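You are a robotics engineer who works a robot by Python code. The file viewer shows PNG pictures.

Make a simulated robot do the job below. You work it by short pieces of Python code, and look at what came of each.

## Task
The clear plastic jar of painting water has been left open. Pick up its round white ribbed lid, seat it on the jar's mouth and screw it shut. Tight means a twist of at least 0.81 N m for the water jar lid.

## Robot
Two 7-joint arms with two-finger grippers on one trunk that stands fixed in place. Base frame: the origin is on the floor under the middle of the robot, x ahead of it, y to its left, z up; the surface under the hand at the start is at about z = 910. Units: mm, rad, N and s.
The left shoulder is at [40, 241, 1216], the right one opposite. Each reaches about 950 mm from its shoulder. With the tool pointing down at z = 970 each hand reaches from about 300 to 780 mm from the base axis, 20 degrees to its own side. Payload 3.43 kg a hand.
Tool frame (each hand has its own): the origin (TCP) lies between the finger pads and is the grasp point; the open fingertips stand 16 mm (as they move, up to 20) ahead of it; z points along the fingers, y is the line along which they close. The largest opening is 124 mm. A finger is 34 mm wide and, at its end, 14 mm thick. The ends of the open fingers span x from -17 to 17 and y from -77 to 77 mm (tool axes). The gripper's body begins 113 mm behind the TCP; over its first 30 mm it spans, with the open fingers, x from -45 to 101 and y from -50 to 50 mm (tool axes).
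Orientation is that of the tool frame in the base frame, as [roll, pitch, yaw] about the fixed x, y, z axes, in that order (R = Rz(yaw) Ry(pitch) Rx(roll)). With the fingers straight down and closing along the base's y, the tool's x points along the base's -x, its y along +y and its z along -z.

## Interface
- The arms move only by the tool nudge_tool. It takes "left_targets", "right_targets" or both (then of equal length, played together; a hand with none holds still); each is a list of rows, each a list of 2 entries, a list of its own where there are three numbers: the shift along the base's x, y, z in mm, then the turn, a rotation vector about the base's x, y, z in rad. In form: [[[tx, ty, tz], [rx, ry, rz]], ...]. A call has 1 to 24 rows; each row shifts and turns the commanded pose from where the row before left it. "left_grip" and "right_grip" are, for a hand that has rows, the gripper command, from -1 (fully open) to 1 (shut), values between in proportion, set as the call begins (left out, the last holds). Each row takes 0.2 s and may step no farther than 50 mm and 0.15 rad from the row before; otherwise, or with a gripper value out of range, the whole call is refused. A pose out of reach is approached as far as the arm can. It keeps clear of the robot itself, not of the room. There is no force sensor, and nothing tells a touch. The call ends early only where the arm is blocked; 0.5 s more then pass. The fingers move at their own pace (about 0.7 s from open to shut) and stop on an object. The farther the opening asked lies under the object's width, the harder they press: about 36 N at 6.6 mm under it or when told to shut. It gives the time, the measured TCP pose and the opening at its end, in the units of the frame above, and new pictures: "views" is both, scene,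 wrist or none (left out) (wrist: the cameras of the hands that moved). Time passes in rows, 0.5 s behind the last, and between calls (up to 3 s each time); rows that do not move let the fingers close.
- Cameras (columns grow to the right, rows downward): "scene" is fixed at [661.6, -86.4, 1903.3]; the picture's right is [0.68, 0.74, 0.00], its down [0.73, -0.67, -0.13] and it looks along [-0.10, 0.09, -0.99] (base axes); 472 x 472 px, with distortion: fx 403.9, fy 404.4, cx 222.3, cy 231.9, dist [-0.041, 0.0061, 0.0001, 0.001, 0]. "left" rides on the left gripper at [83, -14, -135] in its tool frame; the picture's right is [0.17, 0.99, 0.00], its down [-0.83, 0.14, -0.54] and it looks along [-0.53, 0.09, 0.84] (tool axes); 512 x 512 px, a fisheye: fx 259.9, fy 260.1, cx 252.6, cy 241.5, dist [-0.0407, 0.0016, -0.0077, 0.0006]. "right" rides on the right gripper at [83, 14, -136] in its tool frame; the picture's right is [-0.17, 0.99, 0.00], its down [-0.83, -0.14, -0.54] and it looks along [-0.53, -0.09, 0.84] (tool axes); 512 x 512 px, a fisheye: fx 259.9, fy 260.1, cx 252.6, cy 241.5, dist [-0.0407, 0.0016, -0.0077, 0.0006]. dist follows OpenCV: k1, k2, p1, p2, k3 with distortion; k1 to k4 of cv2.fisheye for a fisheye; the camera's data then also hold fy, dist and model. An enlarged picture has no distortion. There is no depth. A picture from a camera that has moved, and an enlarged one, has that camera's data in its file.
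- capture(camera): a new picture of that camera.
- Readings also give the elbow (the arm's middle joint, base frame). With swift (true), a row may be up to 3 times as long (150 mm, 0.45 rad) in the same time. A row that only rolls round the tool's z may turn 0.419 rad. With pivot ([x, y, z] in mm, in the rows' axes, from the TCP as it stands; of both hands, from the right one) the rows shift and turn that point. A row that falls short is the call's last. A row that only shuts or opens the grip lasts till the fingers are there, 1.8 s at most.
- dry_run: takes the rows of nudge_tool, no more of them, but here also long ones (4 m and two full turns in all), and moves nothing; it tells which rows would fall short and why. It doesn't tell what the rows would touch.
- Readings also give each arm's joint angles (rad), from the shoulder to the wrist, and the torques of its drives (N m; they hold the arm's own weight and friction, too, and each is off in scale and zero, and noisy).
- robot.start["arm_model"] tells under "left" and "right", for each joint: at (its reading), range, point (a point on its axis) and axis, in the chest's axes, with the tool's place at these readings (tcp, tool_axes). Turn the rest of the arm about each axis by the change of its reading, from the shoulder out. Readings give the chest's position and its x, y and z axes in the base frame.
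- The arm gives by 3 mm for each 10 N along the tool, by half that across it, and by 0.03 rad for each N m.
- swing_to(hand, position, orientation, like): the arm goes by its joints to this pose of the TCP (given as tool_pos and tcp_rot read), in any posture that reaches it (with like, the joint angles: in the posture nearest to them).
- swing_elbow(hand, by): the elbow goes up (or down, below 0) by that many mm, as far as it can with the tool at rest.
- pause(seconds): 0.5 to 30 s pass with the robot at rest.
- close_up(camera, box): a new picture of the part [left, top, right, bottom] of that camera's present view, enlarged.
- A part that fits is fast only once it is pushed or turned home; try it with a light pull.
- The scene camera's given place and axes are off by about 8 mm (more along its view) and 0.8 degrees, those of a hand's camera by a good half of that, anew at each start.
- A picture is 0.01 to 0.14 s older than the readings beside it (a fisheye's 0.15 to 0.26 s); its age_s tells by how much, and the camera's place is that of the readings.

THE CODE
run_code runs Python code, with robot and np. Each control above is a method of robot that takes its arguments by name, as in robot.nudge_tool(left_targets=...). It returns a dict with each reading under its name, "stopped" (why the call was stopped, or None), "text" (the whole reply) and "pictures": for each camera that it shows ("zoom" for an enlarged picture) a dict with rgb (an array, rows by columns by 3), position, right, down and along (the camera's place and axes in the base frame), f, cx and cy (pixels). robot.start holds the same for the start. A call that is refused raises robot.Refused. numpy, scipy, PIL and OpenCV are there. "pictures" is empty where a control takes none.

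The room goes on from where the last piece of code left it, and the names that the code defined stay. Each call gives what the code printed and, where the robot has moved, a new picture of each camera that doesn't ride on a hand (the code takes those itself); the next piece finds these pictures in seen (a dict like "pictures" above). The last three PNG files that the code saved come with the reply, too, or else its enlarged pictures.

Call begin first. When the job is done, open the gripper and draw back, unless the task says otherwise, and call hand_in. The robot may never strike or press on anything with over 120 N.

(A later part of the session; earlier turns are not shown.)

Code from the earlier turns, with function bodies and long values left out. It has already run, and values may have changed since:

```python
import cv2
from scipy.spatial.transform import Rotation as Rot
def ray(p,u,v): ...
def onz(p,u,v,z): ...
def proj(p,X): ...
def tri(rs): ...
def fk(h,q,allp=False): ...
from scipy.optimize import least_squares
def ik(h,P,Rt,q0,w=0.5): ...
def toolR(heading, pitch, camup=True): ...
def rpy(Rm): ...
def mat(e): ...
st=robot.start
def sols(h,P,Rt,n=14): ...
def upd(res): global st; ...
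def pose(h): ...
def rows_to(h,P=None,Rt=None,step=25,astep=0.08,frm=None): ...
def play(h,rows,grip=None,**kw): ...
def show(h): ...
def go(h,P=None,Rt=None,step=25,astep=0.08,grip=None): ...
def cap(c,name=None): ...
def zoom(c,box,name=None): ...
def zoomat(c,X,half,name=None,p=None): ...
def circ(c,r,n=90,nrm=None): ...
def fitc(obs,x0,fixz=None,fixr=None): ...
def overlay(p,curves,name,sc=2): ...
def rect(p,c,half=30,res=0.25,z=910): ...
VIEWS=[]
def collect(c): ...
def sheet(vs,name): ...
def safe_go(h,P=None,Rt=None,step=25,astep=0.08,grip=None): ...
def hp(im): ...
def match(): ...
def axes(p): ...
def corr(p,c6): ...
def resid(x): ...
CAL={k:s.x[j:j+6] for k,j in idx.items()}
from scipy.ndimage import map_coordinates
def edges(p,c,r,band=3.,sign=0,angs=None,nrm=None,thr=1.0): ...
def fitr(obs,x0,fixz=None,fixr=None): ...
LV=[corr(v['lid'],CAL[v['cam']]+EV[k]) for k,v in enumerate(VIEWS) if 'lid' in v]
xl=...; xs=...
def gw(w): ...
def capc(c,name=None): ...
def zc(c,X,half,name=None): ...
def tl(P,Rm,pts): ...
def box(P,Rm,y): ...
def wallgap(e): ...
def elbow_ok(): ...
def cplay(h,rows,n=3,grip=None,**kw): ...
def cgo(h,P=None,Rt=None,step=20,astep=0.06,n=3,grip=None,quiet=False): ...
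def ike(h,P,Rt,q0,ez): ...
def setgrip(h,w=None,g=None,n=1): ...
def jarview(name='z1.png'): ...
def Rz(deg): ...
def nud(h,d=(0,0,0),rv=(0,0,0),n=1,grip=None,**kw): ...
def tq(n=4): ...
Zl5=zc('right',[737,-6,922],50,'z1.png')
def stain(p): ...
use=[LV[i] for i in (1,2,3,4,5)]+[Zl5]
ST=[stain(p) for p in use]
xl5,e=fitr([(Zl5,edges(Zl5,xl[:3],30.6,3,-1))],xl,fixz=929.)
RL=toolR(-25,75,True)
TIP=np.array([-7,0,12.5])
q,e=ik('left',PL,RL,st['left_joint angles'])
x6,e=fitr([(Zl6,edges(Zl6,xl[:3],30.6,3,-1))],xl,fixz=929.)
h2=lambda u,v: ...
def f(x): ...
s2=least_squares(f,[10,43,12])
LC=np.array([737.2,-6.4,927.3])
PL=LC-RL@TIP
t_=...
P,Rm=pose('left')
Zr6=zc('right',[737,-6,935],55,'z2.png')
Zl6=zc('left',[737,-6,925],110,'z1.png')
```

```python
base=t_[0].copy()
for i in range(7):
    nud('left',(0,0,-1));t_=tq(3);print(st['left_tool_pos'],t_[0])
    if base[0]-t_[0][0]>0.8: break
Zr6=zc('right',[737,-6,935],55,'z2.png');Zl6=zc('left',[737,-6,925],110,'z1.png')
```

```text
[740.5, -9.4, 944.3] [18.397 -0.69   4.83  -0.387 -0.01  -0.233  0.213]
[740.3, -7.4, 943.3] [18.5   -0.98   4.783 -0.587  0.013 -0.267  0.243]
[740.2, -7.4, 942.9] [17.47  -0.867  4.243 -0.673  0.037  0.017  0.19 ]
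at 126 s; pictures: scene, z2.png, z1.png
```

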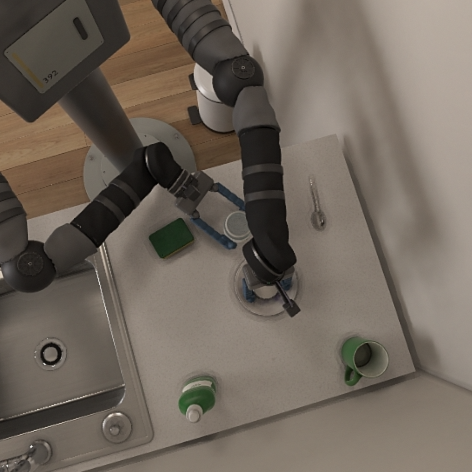

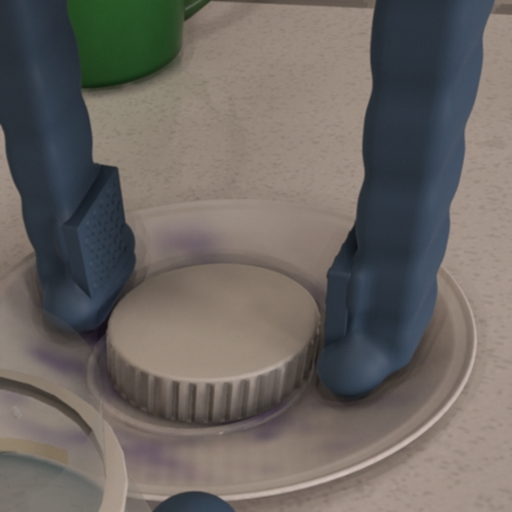

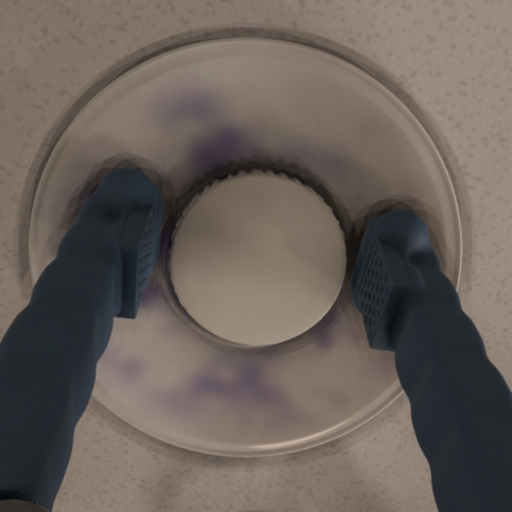

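```python
hl=np.array([np.cos(np.radians(-25)),np.sin(np.radians(-25)),0])
nud('left',(0,0,1));nud('left',2.5*hl)
setgrip('left',64)
t_=tq(3);base=t_[0].copy();print(st['left_tool_pos'],base)
for i in range(4):
    nud('left',(0,0,-1));t_=tq(3);print(st['left_tool_pos'],t_[0])
    if base[0]-t_[0][0]>0.8: break
zc('left',[737,-6,925],110,'z3.png')
setgrip('left',57.5,n=4);t_=tq(3);print(st['left_tool_pos'],st['left_grip_width'],t_[0])
Zr6=zc('right',[737,-6,935],55,'z2.png');Zl6=zc('left',[737,-6,925],110,'z1.png')
```

```text
left width 64.1 [740.9, -9.0, 944.0]
[740.9, -9.0, 943.9] [18.55  -1.057  4.443 -0.787 -0.01  -0.25   0.267]
[741.9, -8.6, 942.6] [18.66  -0.65   4.853 -0.533  0.007 -0.263  0.26 ]
[741.9, -8.5, 941.8] [17.497 -1.177  4.183 -0.58   0.033  0.043  0.187]
left width 61.2 [741.6, -8.7, 941.4]
[741.6, -8.7, 941.4] 61.2 [17.03  -0.613  3.88  -0.79   0.057  0.127  0.187]
at 137 s; pictures: scene, z3.png, z2.png, z1.png
```

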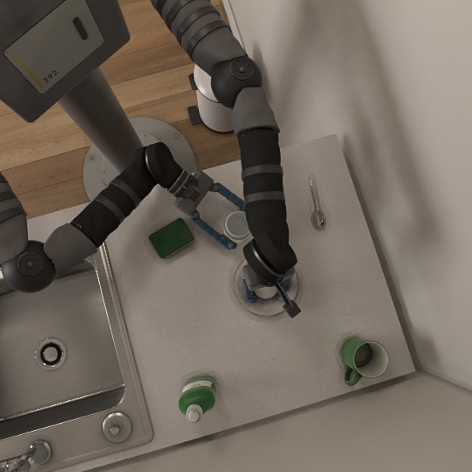

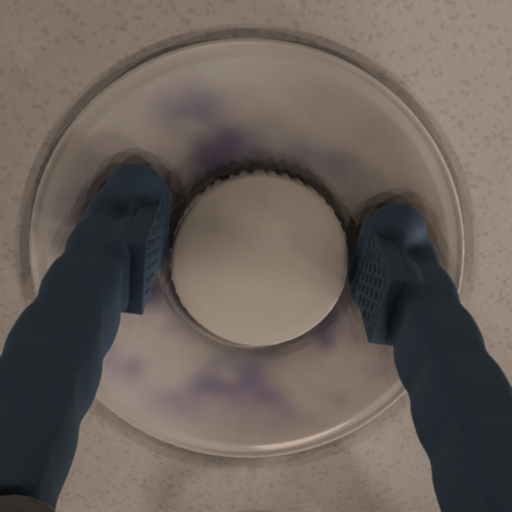

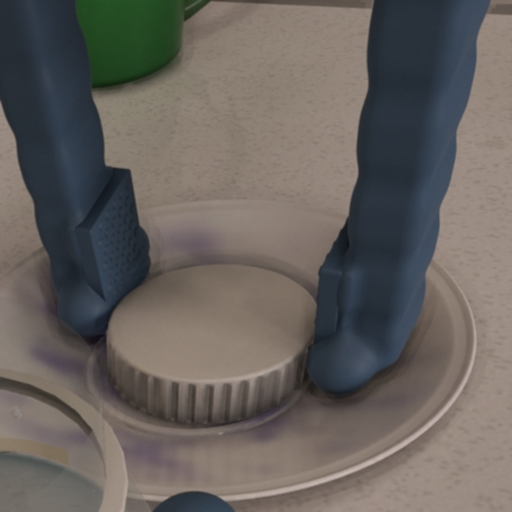

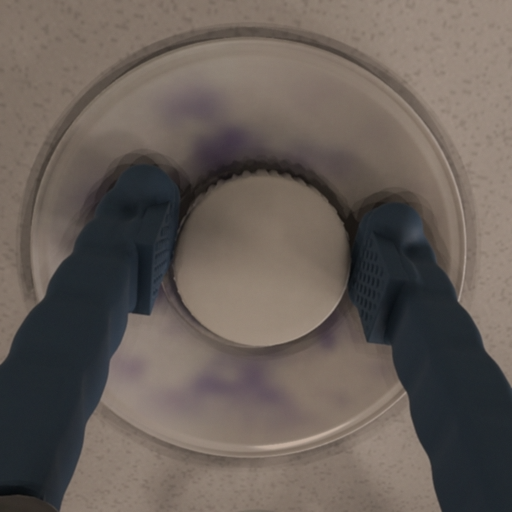

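```python
PgL,RgL=pose('left')
nud('left',(0,0,6),n=3);upd(robot.pause(seconds=1));show('left')
Zr6=zc('right',[737,-6,935],55,'z2.png');Zl7=zc('left',[737,-6,930],110,'z1.png')
```

```text
left t 138.7 [741.3  -9.4 947.2] [-3.14  -0.262 -0.435] w 61.2 
  q [ 1.485 -0.031 -1.457  0.641 -2.241  1.569 -0.223] elb [403.9, 200.9, 1188.7] 
  tq [18.4, -1.3, 4.27, -1.05, 0.02, -0.23, 0.29]
at 139 s; pictures: scene, z2.png, z1.png
```

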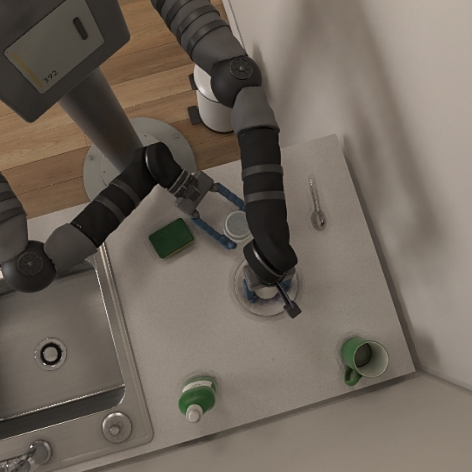

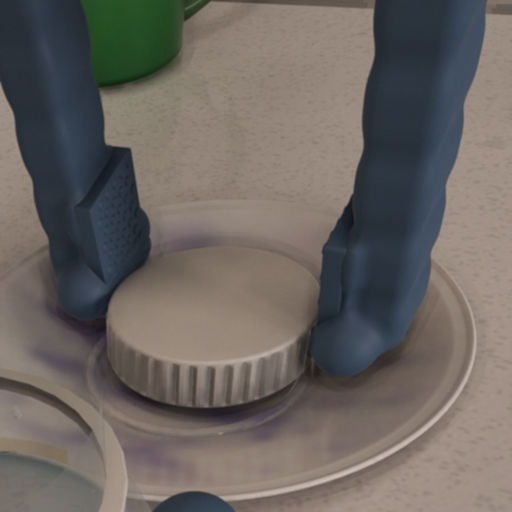

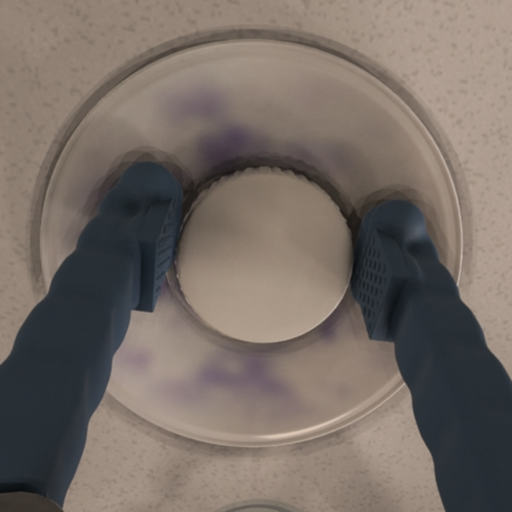

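```python
lid_tool=RgL.T@(np.array([737.2,-6.4,929.])-PgL)
cgo('left',PgL+[-2,2,26],RgL,step=6,n=6)
LD=np.array([678,112.])
Pd=np.r_[LD,929.]-RgL@lid_tool
cgo('left',Pd+[0,0,26],RgL,step=12,n=6)
cgo('left',Pd+[0,0,-2],RgL,step=6,n=6)
t_=tq(3);base=t_[0].copy();print(st['left_tool_pos'],base)
for i in range(7):
    nud('left',(0,0,-1));t_=tq(3);print(st['left_tool_pos'],t_[0])
    if base[0]-t_[0][0]>0.8: break
Zr6=zc('right',[*LD,930],60,'z2.png');Zl7=zc('left',[*LD,925],110,'z1.png')
```

```text
left t 140.0 [741.2  -5.9 967.4] [-3.14  -0.264 -0.435] w 61.2 
  q [ 1.515 -0.01  -1.461  0.679 -2.234  1.6   -0.222] elb [406.0, 206.9, 1197.8] 
  tq [18.78, 0.09, 4.73, -0.37, 0.08, -0.09, 0.27]
left t 143.0 [682.2 109.8 967.9] [ 3.141 -0.262 -0.435] w 61.2 
  q [ 1.48   0.433 -1.45   1.299 -2.283  1.663 -0.072] elb [385.2, 365.2, 1190.4] 
  tq [17.74, -0.21, 7.72, -0.78, 0.04, -0.14, 0.23]
left t 144.5 [681.3 108.8 937.6] [ 3.141 -0.262 -0.435] w 61.2 
  q [ 1.435  0.431 -1.456  1.293 -2.295  1.616 -0.054] elb [382.4, 366.5, 1170.5] 
  tq [17.14, 0.33, 8.19, -0.36, -0.1, -0.36, 0.27]
[681.4, 108.9, 937.8] [16.83   0.107  8.063 -0.547 -0.053 -0.213  0.277]
[682.0, 109.2, 938.4] [17.027  0.29   8.057 -0.823  0.013 -0.227  0.263]
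[682.8, 110.2, 937.3] [17.063 -0.14   8.007 -0.527  0.017 -0.27   0.25 ]
[683.6, 108.2, 935.3] [17.127 -0.123  7.983 -0.827 -0.01  -0.23   0.24 ]
[682.7, 107.8, 935.0] [16.377  0.383  7.6   -0.8   -0.007 -0.09   0.227]
[682.7, 107.8, 935.0] [14.753  0.14   6.75  -0.823  0.067  0.017  0.24 ]
at 156 s; pictures: scene, z2.png, z1.png
```

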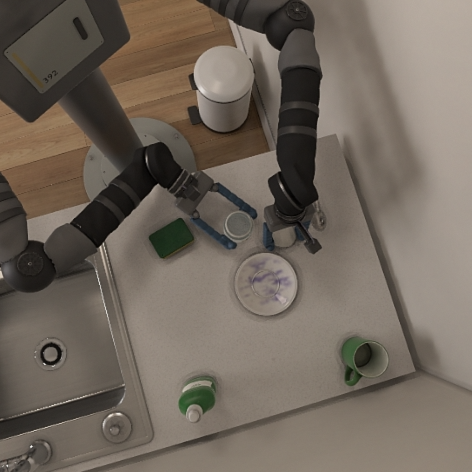

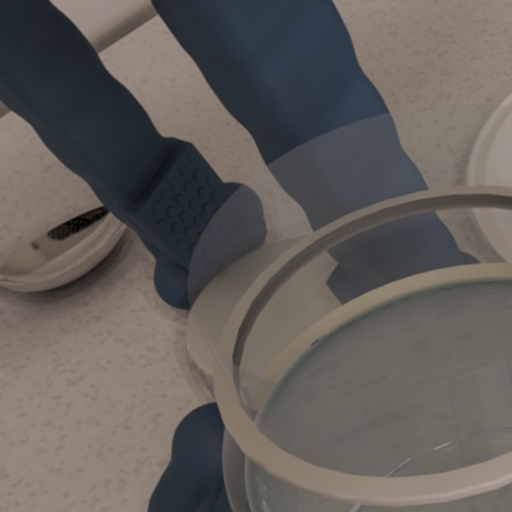

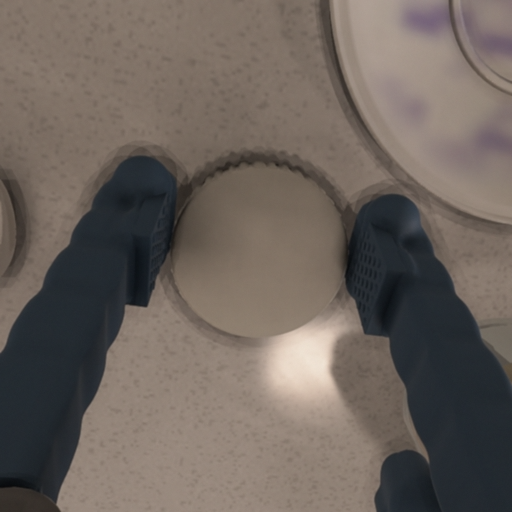

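```python
nud('left',(0,0,.7))
setgrip('left',76)
nud('left',(0,0,25),n=3)
RV=toolR(-25,90,True)
cgo('left',[*LD,958],RV,step=10,n=6)
upd(robot.pause(seconds=.5));show('left')
Zl8=zc('left',[*LD,925],100)
x8,e=fitr([(Zl8,edges(Zl8,[*LD,923.2],30.6,3.5,0))],[*LD,923,30.6],fixz=923.2);print(x8,e)
P,Rm=pose('left')
overlay(Zl8,[circ(x8[:3],x8[3]),circ(x8[:3]-[0,0,14.5],x8[3])],'z1.png')
```

```text
left width 76.0 [683.2, 108.9, 934.1]
left t 159.0 [677.8 110.9 959.6] [ 3.14  -0.002 -0.436] w 76.0 
  q [ 1.557  0.248 -1.583  0.946 -2.173  1.88  -0.337] elb [403.5, 302.5, 1210.8] 
  tq [18.64, -0.64, 6.26, -1.53, 0.12, 0.16, 0.16]
left t 159.5 [677.9 110.6 959.7] [ 3.14  -0.002 -0.436] w 76.0 
  q [ 1.557  0.246 -1.583  0.944 -2.173  1.88  -0.339] elb [403.5, 299.3, 1212.4] 
  tq [17.96, 0.5, 6.22, -1.4, 0.03, 0.08, 0.27]
[678.654 111.923 923.2    30.395] 0.13
at 159 s; pictures: scene, z1.png
```

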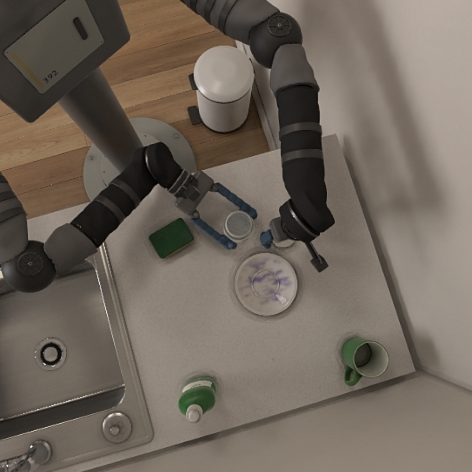

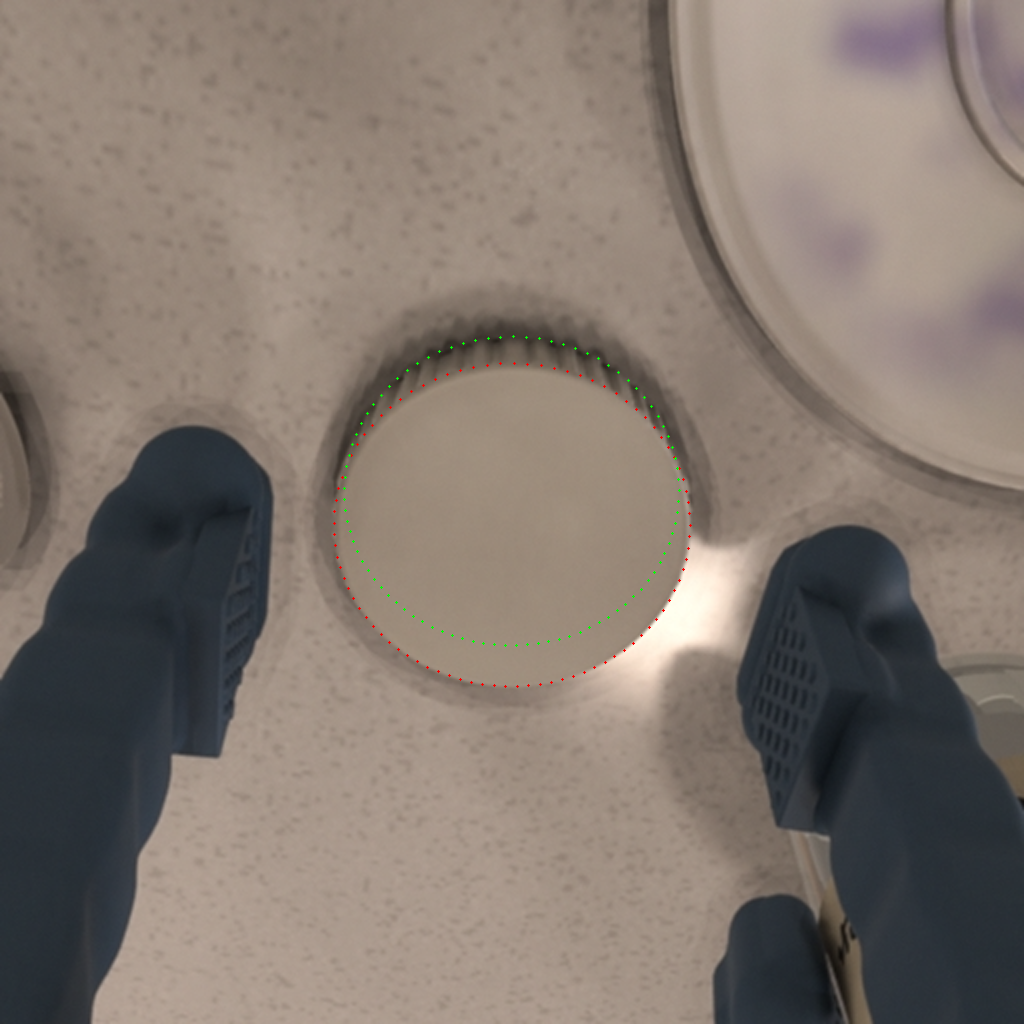

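```python
MOUNT={}
for c in ('left','right'):
    ps=[];rs=[]
    for v in VIEWS:
        if v['cam']==c:
            P_,R_=v['pose'];ps.append(R_.T@(v['full']['position']-P_));rs.append(R_.T@axes(v['full']))
    print(c,np.array(ps).round(1).tolist())
    MOUNT[c]=(np.mean(ps,0),Rot.from_matrix(rs).mean().as_matrix())
def zt(c,X,half,name=None,PR=None):
    # enlarged picture whose camera pose is tied to the given hand pose
    P_,R_=PR or pose(c);p=zc(c,X,half,name);q=dict(p)
    q['position']=P_+R_@MOUNT[c][0];q['right'],q['down'],q['along']=(R_@MOUNT[c][1]).T
    return corr(q,CAL[c])
def lid_off(zl,r=30.5,band=3.5,sign=0,name='z1.png'):
    P_,R_=pose('left');c=P_+R_[:,2]*(zl-P_[2])/R_[2,2]
    Z_=zt('left',c,100);x_=np.r_[c,r]
    for b_ in (band,1.5): x_,e=fitr([(Z_,edges(Z_,x_[:3],x_[3],b_,sign))],x_,fixz=zl)
    overlay(Z_,[circ(x_[:3],x_[3])],name);print('lid',x_,e,'off axis',x_[:2]-c[:2],'tool',R_.T@(x_[:3]-P_));return x_,x_[:3]-c
x_,off=lid_off(923.2)
cgo('left',[*x_[:2],934],RV,step=6,n=6,grip=gw(70))
t_=tq(3);base=t_[0].copy();print(st['left_tool_pos'],base)
x_,off=lid_off(923.2)
```

```text
left [[83.2, -15.3, -136.1], [84.4, -13.3, -134.7], [83.2, -13.4, -136.3], [83.4, -14.6, -136.2], [83.4, -15.4, -135.5]]
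right [[81.5, 14.4, -135.3], [82.9, 15.3, -136.8], [82.7, 14.5, -136.6], [82.8, 14.6, -136.5], [81.8, 15.1, -136.1]]
lid [677.237 112.038 923.2    30.635] 0.1 off axis [-0.705  1.521] tool [-1.282 -1.081 36.496]
left t 160.8 [677.7 112.6 932.5] [ 3.14  -0.002 -0.436] w 69.9 
  q [ 1.517  0.248 -1.583  0.942 -2.178  1.838 -0.321] elb [400.1, 301.9, 1195.4] 
  tq [17.83, -0.47, 6.26, -1.42, 0.06, -0.11, 0.3]
[677.7, 112.7, 932.4] [18.023 -0.26   6.297 -1.207  0.093  0.1    0.267]
lid [678.109 112.109 923.2    30.183] 0.17 off axis [ 0.399 -0.57 ] tool [0.602 0.348 9.202]
at 162 s; pictures: scene, z1.png
```

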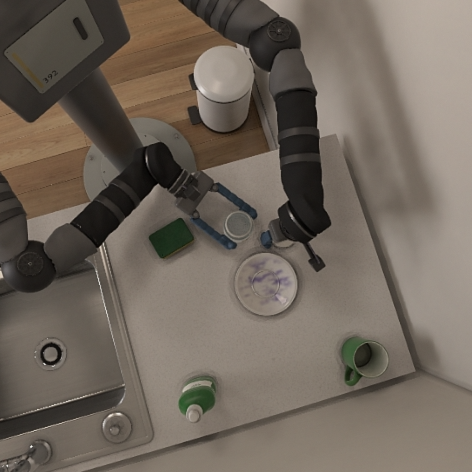

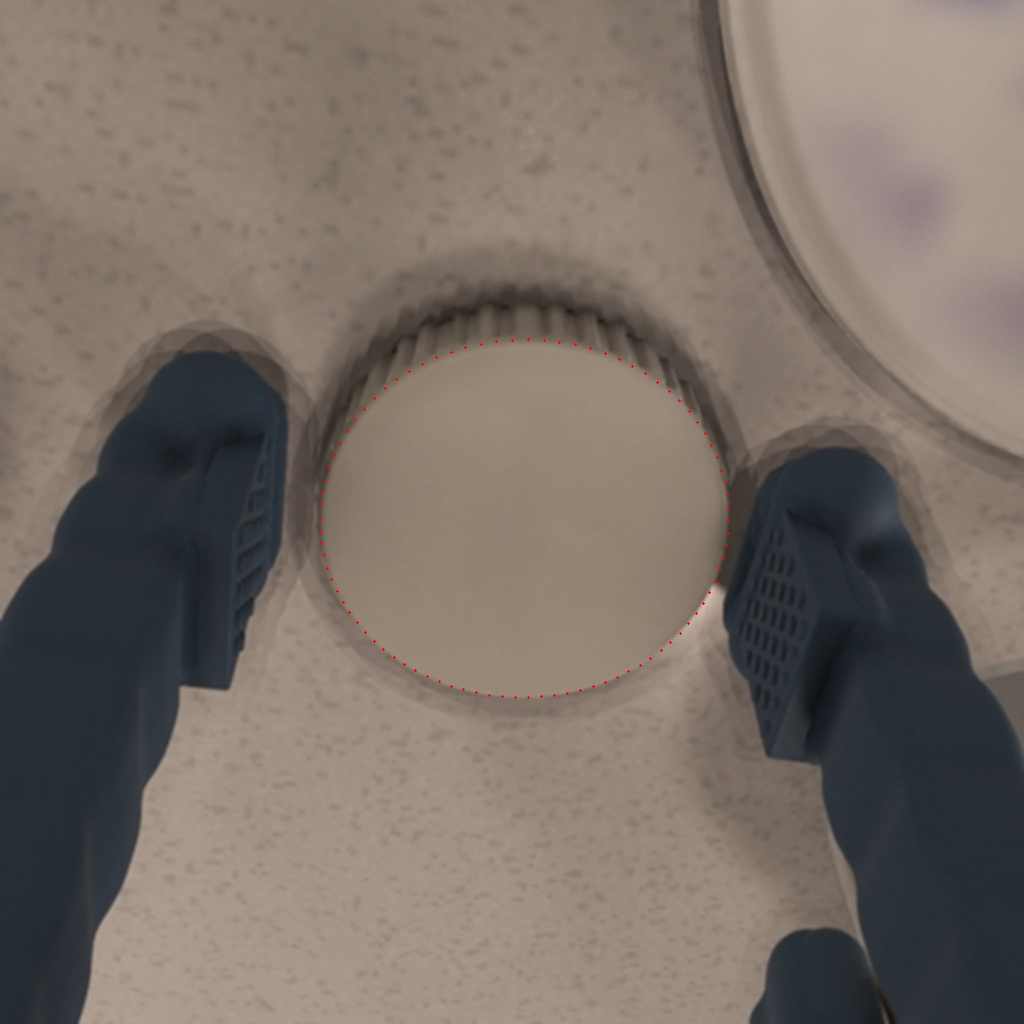

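```python
nud('left',[0.3,-0.8,-2])
for i in range(6):
    nud('left',(0,0,-1));t_=tq(3);print(st['left_tool_pos'],t_[0])
    if base[0]-t_[0][0]>0.7: break
nud('left',(0,0,2.0))
setgrip('left',64);setgrip('left',g=1,n=4);t_=tq(2);show('left')
x_,off=lid_off(923.2)
PgL,RgL=pose('left')
```

```text
[677.9, 111.8, 930.8] [17.527 -0.44   5.853 -1.177  0.063  0.14   0.25 ]
[677.8, 111.8, 930.8] [16.293 -0.393  5.353 -1.44   0.103  0.09   0.29 ]
left width 64.0 [677.5, 110.7, 931.7]
left width 61.0 [677.4, 110.7, 931.4]
left t 170.4 [677.4 110.6 931.4] [ 3.14  -0.002 -0.436] w 61.0 
  q [ 1.515  0.246 -1.585  0.941 -2.178  1.833 -0.319] elb [400.1, 295.8, 1194.4] 
  tq [18.28, -0.61, 6.42, -1.1, 0.13, 0.13, 0.31]
lid [676.912 111.238 923.2    30.48 ] 0.14 off axis [-0.497  0.657] tool [-0.728 -0.385  8.198]
at 170 s; pictures: scene, z1.png
```

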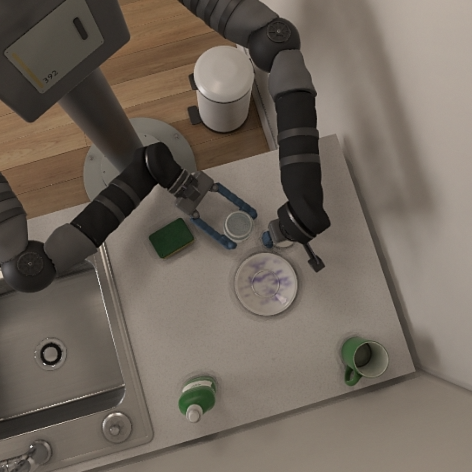

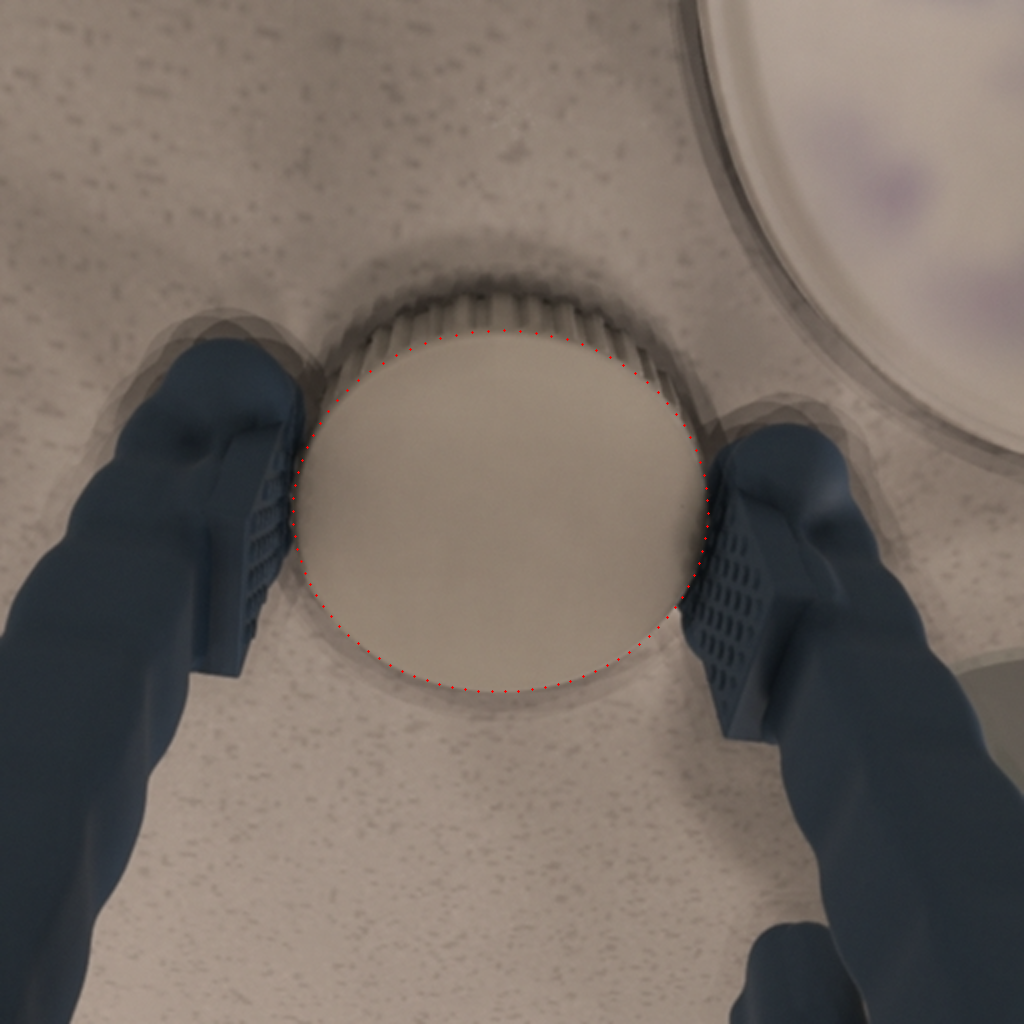

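```python
cgo('left',PgL+[0,0,25],RV,step=6,n=6)
cgo('left',[665,100,1065],RV,step=15,n=4)
RW=toolR(115,90,True)
cgo('left',[640,80,1065],RW,step=15,astep=0.13,n=4)
upd(robot.pause(seconds=.5))
Zb=zt('right',[590,41,1000],100)
xb_=np.array([589.5,40.,997,30.7])
for b_ in (3.5,1.5): xb_,e=fitr([(Zb,edges(Zb,xb_[:3],30.7,b_,-1))],xb_,fixr=30.7)
print('bead right',xb_,e)
Zb2=zt('left',[590,41,1000],80,'z2.png')
Zb3=zc('scene',[590,41,1000],35,'z3.png')
xb2,e=fitr([(Zb2,edges(Zb2,xb_[:3],30.7,3,-1))],xb_,fixz=997);print('bead left',xb2,e)
xb3,e=fitr([(Zb3,edges(Zb3,xb_[:3],30.7,3,-1))],xb_,fixz=997);print('bead scene',xb3,e)
overlay(Zb,[circ(xb_[:3],30.7)],'z1.png')
```

```text
left t 171.8 [677.1 110.8 955.3] [-3.138  0.005 -0.437] w 61.0 
  q [ 1.559  0.243 -1.595  0.939 -2.166  1.878 -0.34 ] elb [401.5, 299.7, 1210.7] 
  tq [18.65, -0.68, 6.14, -1.61, 0.13, 0.19, 0.22]
left t 174.3 [ 665.4  100.5 1065.3] [-3.141 -0.002 -0.437] w 61.0 
  q [ 1.742  0.241 -1.62   0.969 -2.114  2.037 -0.389] elb [397.1, 298.0, 1277.7] 
  tq [18.02, -0.73, 6.43, -2.53, 0.06, 0.17, 0.17]
left t 180.3 [ 641.3   80.5 1065. ] [3.138 0.001 2.004] w 61.0 
  q [ 1.621  0.253 -1.367  1.101 -2.426  2.232  2.054] elb [401.1, 301.4, 1240.3] 
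  tq [17.12, -0.72, 6.91, -0.78, 0.0, 0.2, 0.25]
bead right [588.677  38.324 998.404  30.7  ] 0.31
bead left [589.102  38.925 997.     30.781] 0.08
bead scene [589.88   39.137 997.     30.524] 0.07
at 181 s; pictures: scene, z2.png, z3.png, z1.png
```

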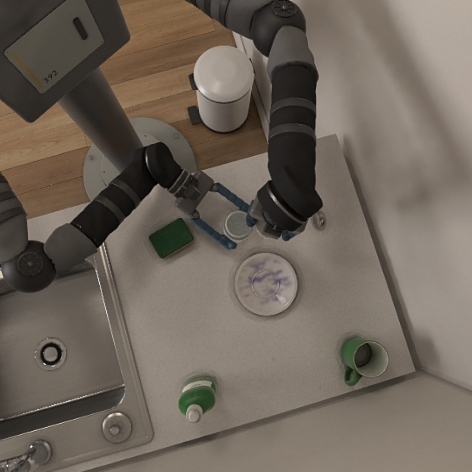

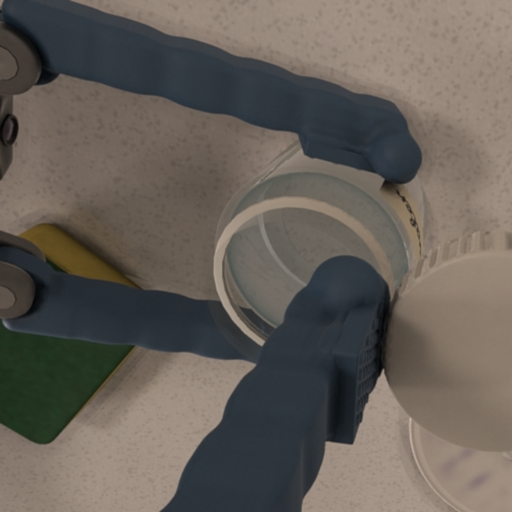

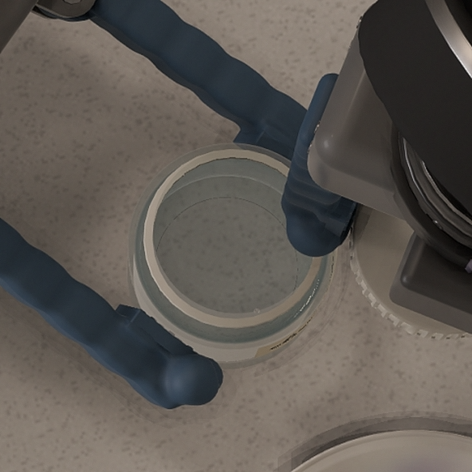

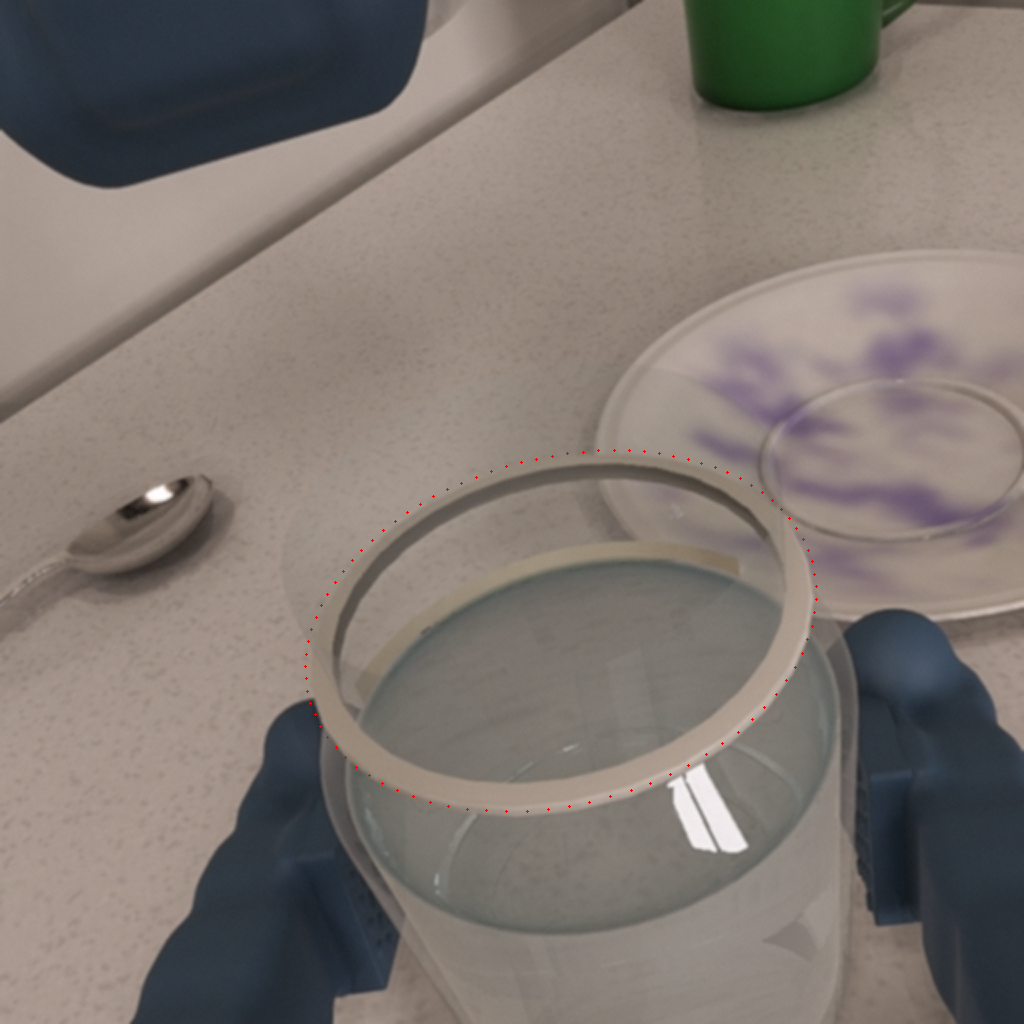

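```python
JA=np.array([589.4,39.0])
cgo('left',[*JA,1062],RW,step=12,n=6)
cgo('left',[*JA,1043],RW,step=6,n=6)
upd(robot.pause(seconds=.5));show('left')
P,Rm=pose('left')
x_,off=lid_off(P[2]-7.7)
Zb2=zt('left',[*JA,1015],85)
xb2,e=fitr([(Zb2,edges(Zb2,[*JA,997],30.7,3,-1,angs=np.arange(65,170,3)))],[*JA,997,30.7],fixz=997,fixr=30.7);print('bead left',xb2,e)
overlay(Zb2,[circ(x_[:3],x_[3]),circ(xb2[:3],30.7)],'z1.png')
Zb=zt('right',[*JA,1015],100)
overlay(Zb,[circ(x_[:3],x_[3]),circ([*JA,997],30.7),circ(x_[:3]-[0,0,14],x_[3])],'z2.png')
```

```text
left t 182.4 [ 589.    38.3 1062. ] [-3.138 -0.004  2.004] w 61.0 
  q [ 1.593  0.255 -1.339  1.309 -2.435  2.276  2.231] elb [402.6, 303.5, 1230.7] 
  tq [16.54, 0.06, 7.41, -1.33, 0.15, 0.19, 0.22]
left t 183.5 [ 589.5   40.5 1042.5] [-3.139  0.005  2.012] w 61.0 
  q [ 1.553  0.264 -1.332  1.326 -2.449  2.243  2.264] elb [404.8, 307.7, 1216.2] 
  tq [16.01, 0.47, 8.24, -0.57, -0.03, 0.01, 0.27]
left t 184.0 [ 589.4   40.6 1042.4] [-3.139  0.005  2.012] w 61.0 
  q [ 1.553  0.264 -1.332  1.328 -2.449  2.243  2.264] elb [402.8, 310.8, 1218.2] 
  tq [16.3, 0.2, 7.46, -0.8, 0.09, 0.07, 0.18]
lid [ 589.009   40.214 1034.7     30.485] 0.18 off axis [-0.39  -0.342] tool [-0.143 -0.499  7.702]
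bead left [588.349  40.08  997.     30.7  ] 0.05
at 184 s; pictures: scene, z1.png, z2.png
```

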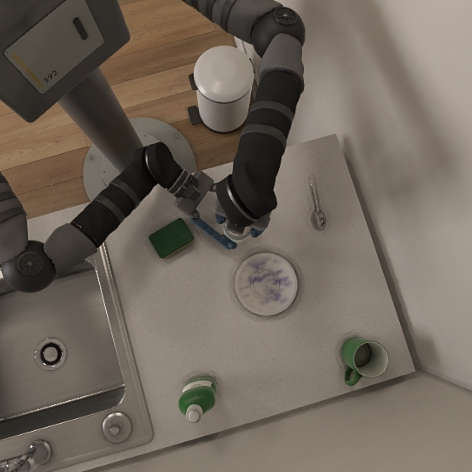

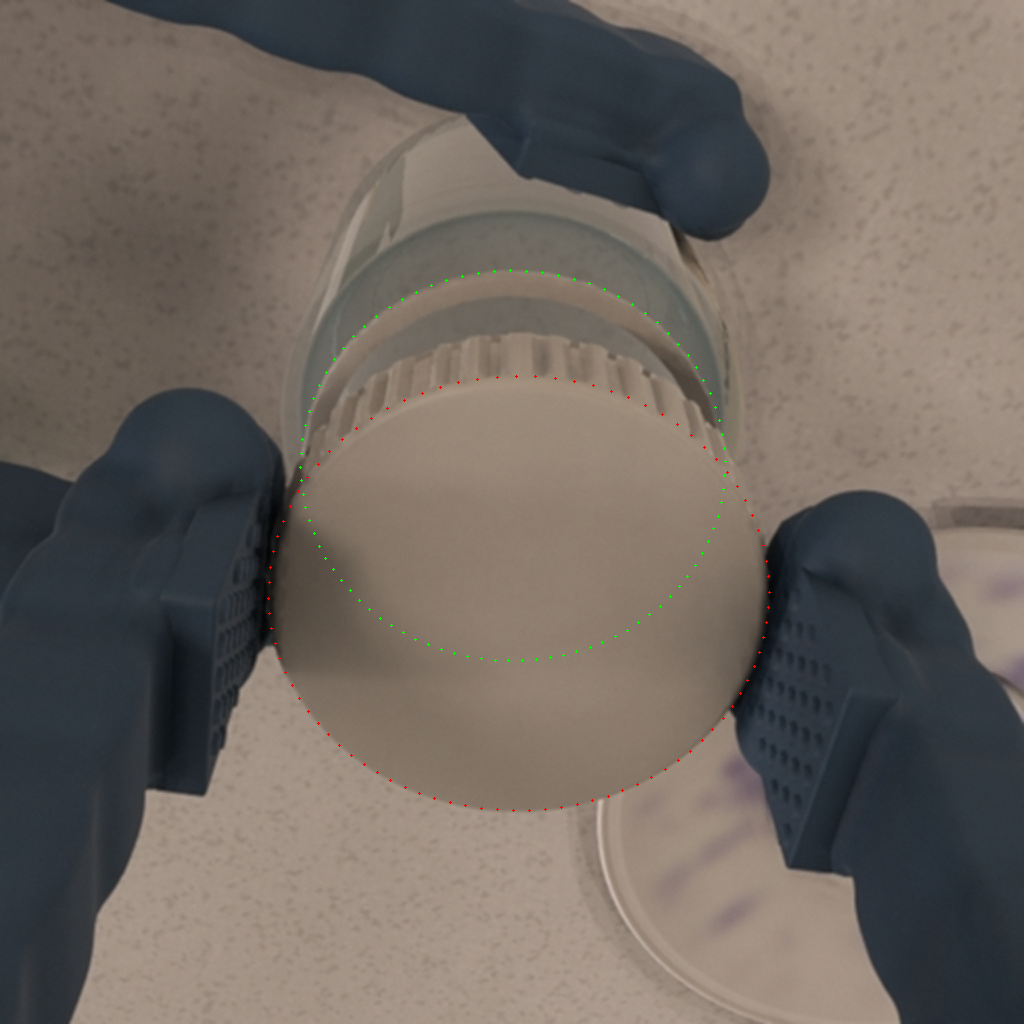

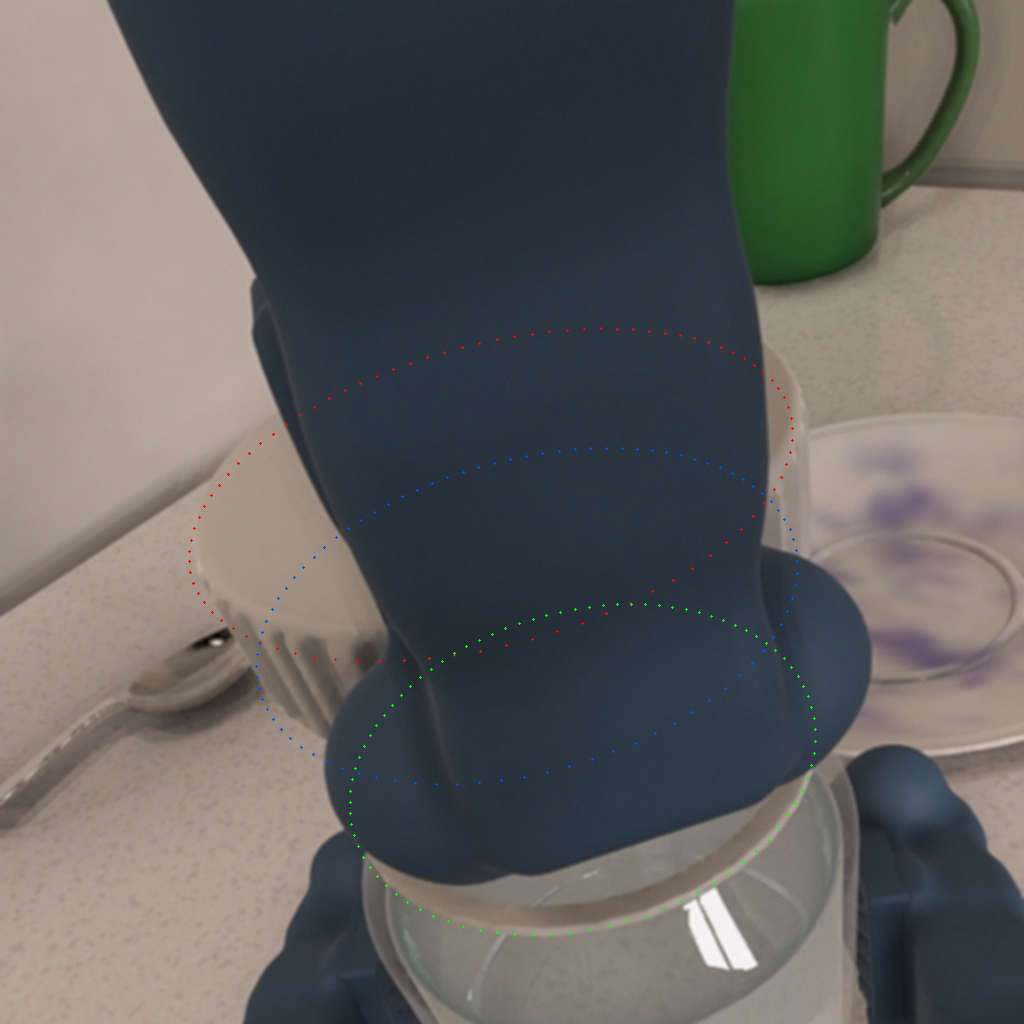

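```python
nud('left',(-0.6,-0.2,-5),n=3)
t_=tq(4);base=t_[0].copy();print(st['left_tool_pos'],base,t_[1])
dzsum=0
for i in range(14):
    nud('left',(0,0,-1.5));dzsum+=1.5;t_=tq(2);print(dzsum,st['left_tool_pos'],t_[0],t_[1][[0,2,4,5]])
    if base[0]-t_[0][0]>1.2: break
P,Rm=pose('left')
x_,off=lid_off(P[2]-7.7)
Zb2=zt('left',[*JA,1010],85)
xb2,e=fitr([(Zb2,edges(Zb2,[*JA,997],30.7,3,-1,angs=np.arange(65,170,3)))],[*JA,997,30.7],fixz=997,fixr=30.7);print('bead left',xb2,e)
overlay(Zb2,[circ(x_[:3],x_[3]),circ(xb2[:3],30.7)],'z1.png')
Zb=zt('right',[*JA,1010],100,'z2.png')
```

```text
[590.0, 40.1, 1038.2] [16.73  -0.338  7.865 -1.01   0.065  0.105  0.26 ] [16.877 -0.188  7.53   2.737 -0.33  -0.295 -0.085]
1.5 [589.4, 39.1, 1035.5] [16.715 -0.3    7.78  -1.43   0.105  0.18   0.255] [16.905  7.525 -0.33  -0.25 ]
3.0 [590.0, 38.9, 1035.9] [16.75  -0.175  7.68  -1.07   0.105  0.16   0.24 ] [16.875  7.525 -0.325 -0.28 ]
4.5 [589.4, 40.2, 1034.2] [16.535 -0.065  7.66  -0.825  0.07   0.105  0.25 ] [16.88   7.585 -0.34  -0.29 ]
6.0 [588.4, 39.1, 1032.0] [16.56  -0.155  7.765 -0.855  0.095  0.13   0.24 ] [16.74   7.58  -0.325 -0.29 ]
7.5 [588.8, 39.5, 1030.9] [16.735 -0.105  7.67  -0.77   0.045  0.09   0.215] [16.955  7.515 -0.33  -0.3  ]
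9.0 [589.1, 38.8, 1028.9] [16.75  -0.04   7.68  -0.92   0.045  0.105  0.28 ] [17.     7.6   -0.33  -0.285]
10.5 [588.4, 39.9, 1027.0] [16.55  -0.47   7.655 -0.74   0.065  0.145  0.29 ] [16.905  7.485 -0.33  -0.29 ]
12.0 [590.1, 39.1, 1023.7] [16.985 -0.605  8.18  -0.685  0.325  0.515  0.26 ] [16.855  7.555 -0.34  -0.395]
13.5 [590.2, 39.2, 1023.6] [15.255 -0.52   6.855 -0.52   0.315  0.405  0.25 ] [16.91   7.58  -0.325 -0.36 ]
lid [ 589.876   38.806 1015.9     30.418] 0.26 off axis [-0.323 -0.351] tool [-0.18  -0.442  7.702]
bead left [590.895  37.38  997.     30.7  ] 0.09
at 201 s; pictures: scene, z1.png, z2.png
```

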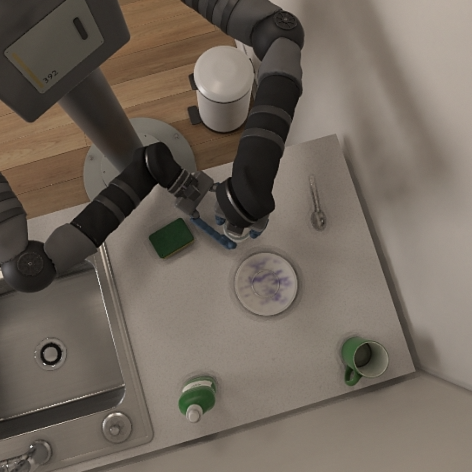

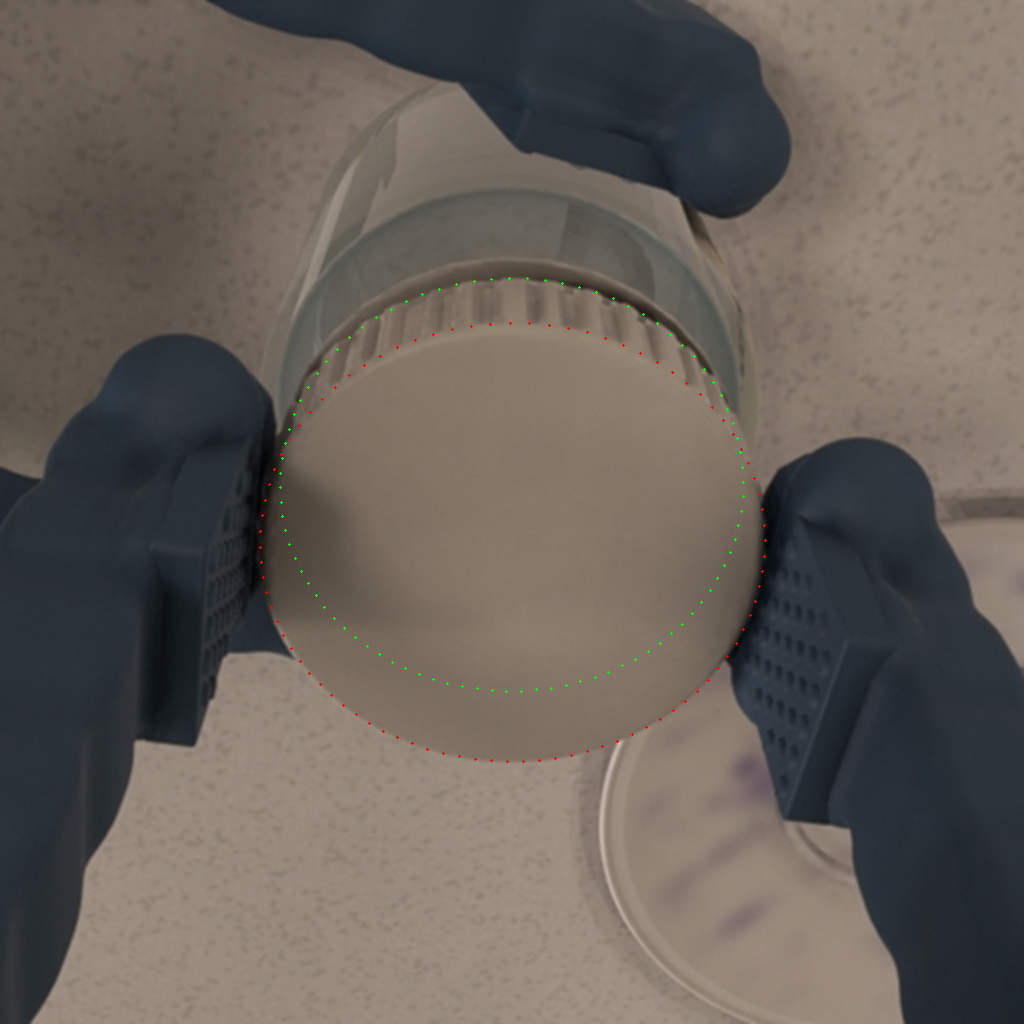

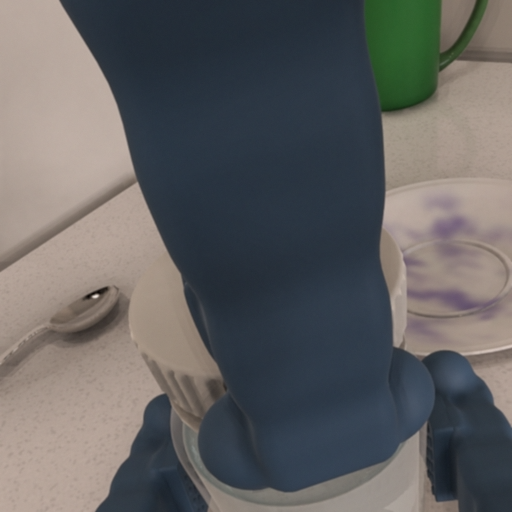

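```python
LOG=[];turned=0
def heading(h='left'):
    x=pose(h)[1][:,0];return np.degrees(np.arctan2(x[1],x[0]))
def turn(deg,pitch=3.0,n=None,nt=2):
    global turned
    n=n or int(np.ceil(abs(deg)/5))
    res=nud('left',(0,0,-pitch*deg/360),(0,0,-np.radians(deg)),n=n);turned+=deg
    if res['stopped'] or not elbow_ok(): show('left');raise Exception('halt')
    t_=tq(nt)
    print(round(turned,1),'hd %.1f'%heading(),st['left_tool_pos'],'q7',st['left_joint angles'][6],'w',st['left_grip_width'],t_[0].round(2),'R',t_[1].round(2),st['right_tcp_rot'][2])
    LOG.append((turned,heading(),t_));return t_
nud('left',(0,0,-.5))
for i in range(7):
    t_=turn(15)
    if t_[0][6]<-0.35: break
Zb=zt('right',[*JA,1000],100,'z2.png');Zb2=zt('left',[*JA,1000],100,'z1.png')
```

```text
15 hd 100.5 [590.2, 39.1, 1023.5] q7 2.051 w 61.0 [15.26 -0.02  6.76 -0.56  0.2   0.29  0.12] R [17.04 -0.22  7.53  2.45 -0.36 -0.36 -0.08] 0.216
30 hd 85.5 [590.2, 39.2, 1023.3] q7 1.813 w 61.0 [15.66  0.78  6.38 -1.37 -0.18  0.09  0.22] R [17.06  0.14  7.46  2.63 -0.38 -0.34 -0.08] 0.218
45 hd 70.3 [590.6, 39.4, 1025.1] q7 1.571 w 61.0 [15.34  0.22  6.64 -1.3   0.11  0.49  0.18] R [16.96  0.12  7.57  2.53 -0.32 -0.24 -0.1 ] 0.218
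60 hd 55.4 [590.7, 39.4, 1025.0] q7 1.328 w 61.0 [15.26 -0.05  6.79 -1.52  0.22  0.34  0.16] R [16.98 -0.06  7.55  2.58 -0.36 -0.38 -0.08] 0.219
75 hd 40.5 [590.7, 39.4, 1024.8] q7 1.075 w 61.0 [15.16 -0.12  6.65 -1.02  0.17  0.24  0.18] R [17.06  0.04  7.7   2.5  -0.38 -0.36 -0.09] 0.218
90 hd 25.3 [590.6, 39.4, 1024.6] q7 0.831 w 61.0 [15.33 -0.01  6.7  -1.74  0.2   0.22  0.16] R [17.06 -0.04  7.71  2.5  -0.4  -0.35 -0.08] 0.219
105 hd 10.5 [589.3, 40.6, 1023.8] q7 0.585 w 61.0 [16.87  0.38  8.08 -1.81  0.2   0.24  0.24] R [17.08  0.19  7.64  2.46 -0.38 -0.28 -0.08] 0.219
at 216 s; pictures: scene, z2.png, z1.png
```

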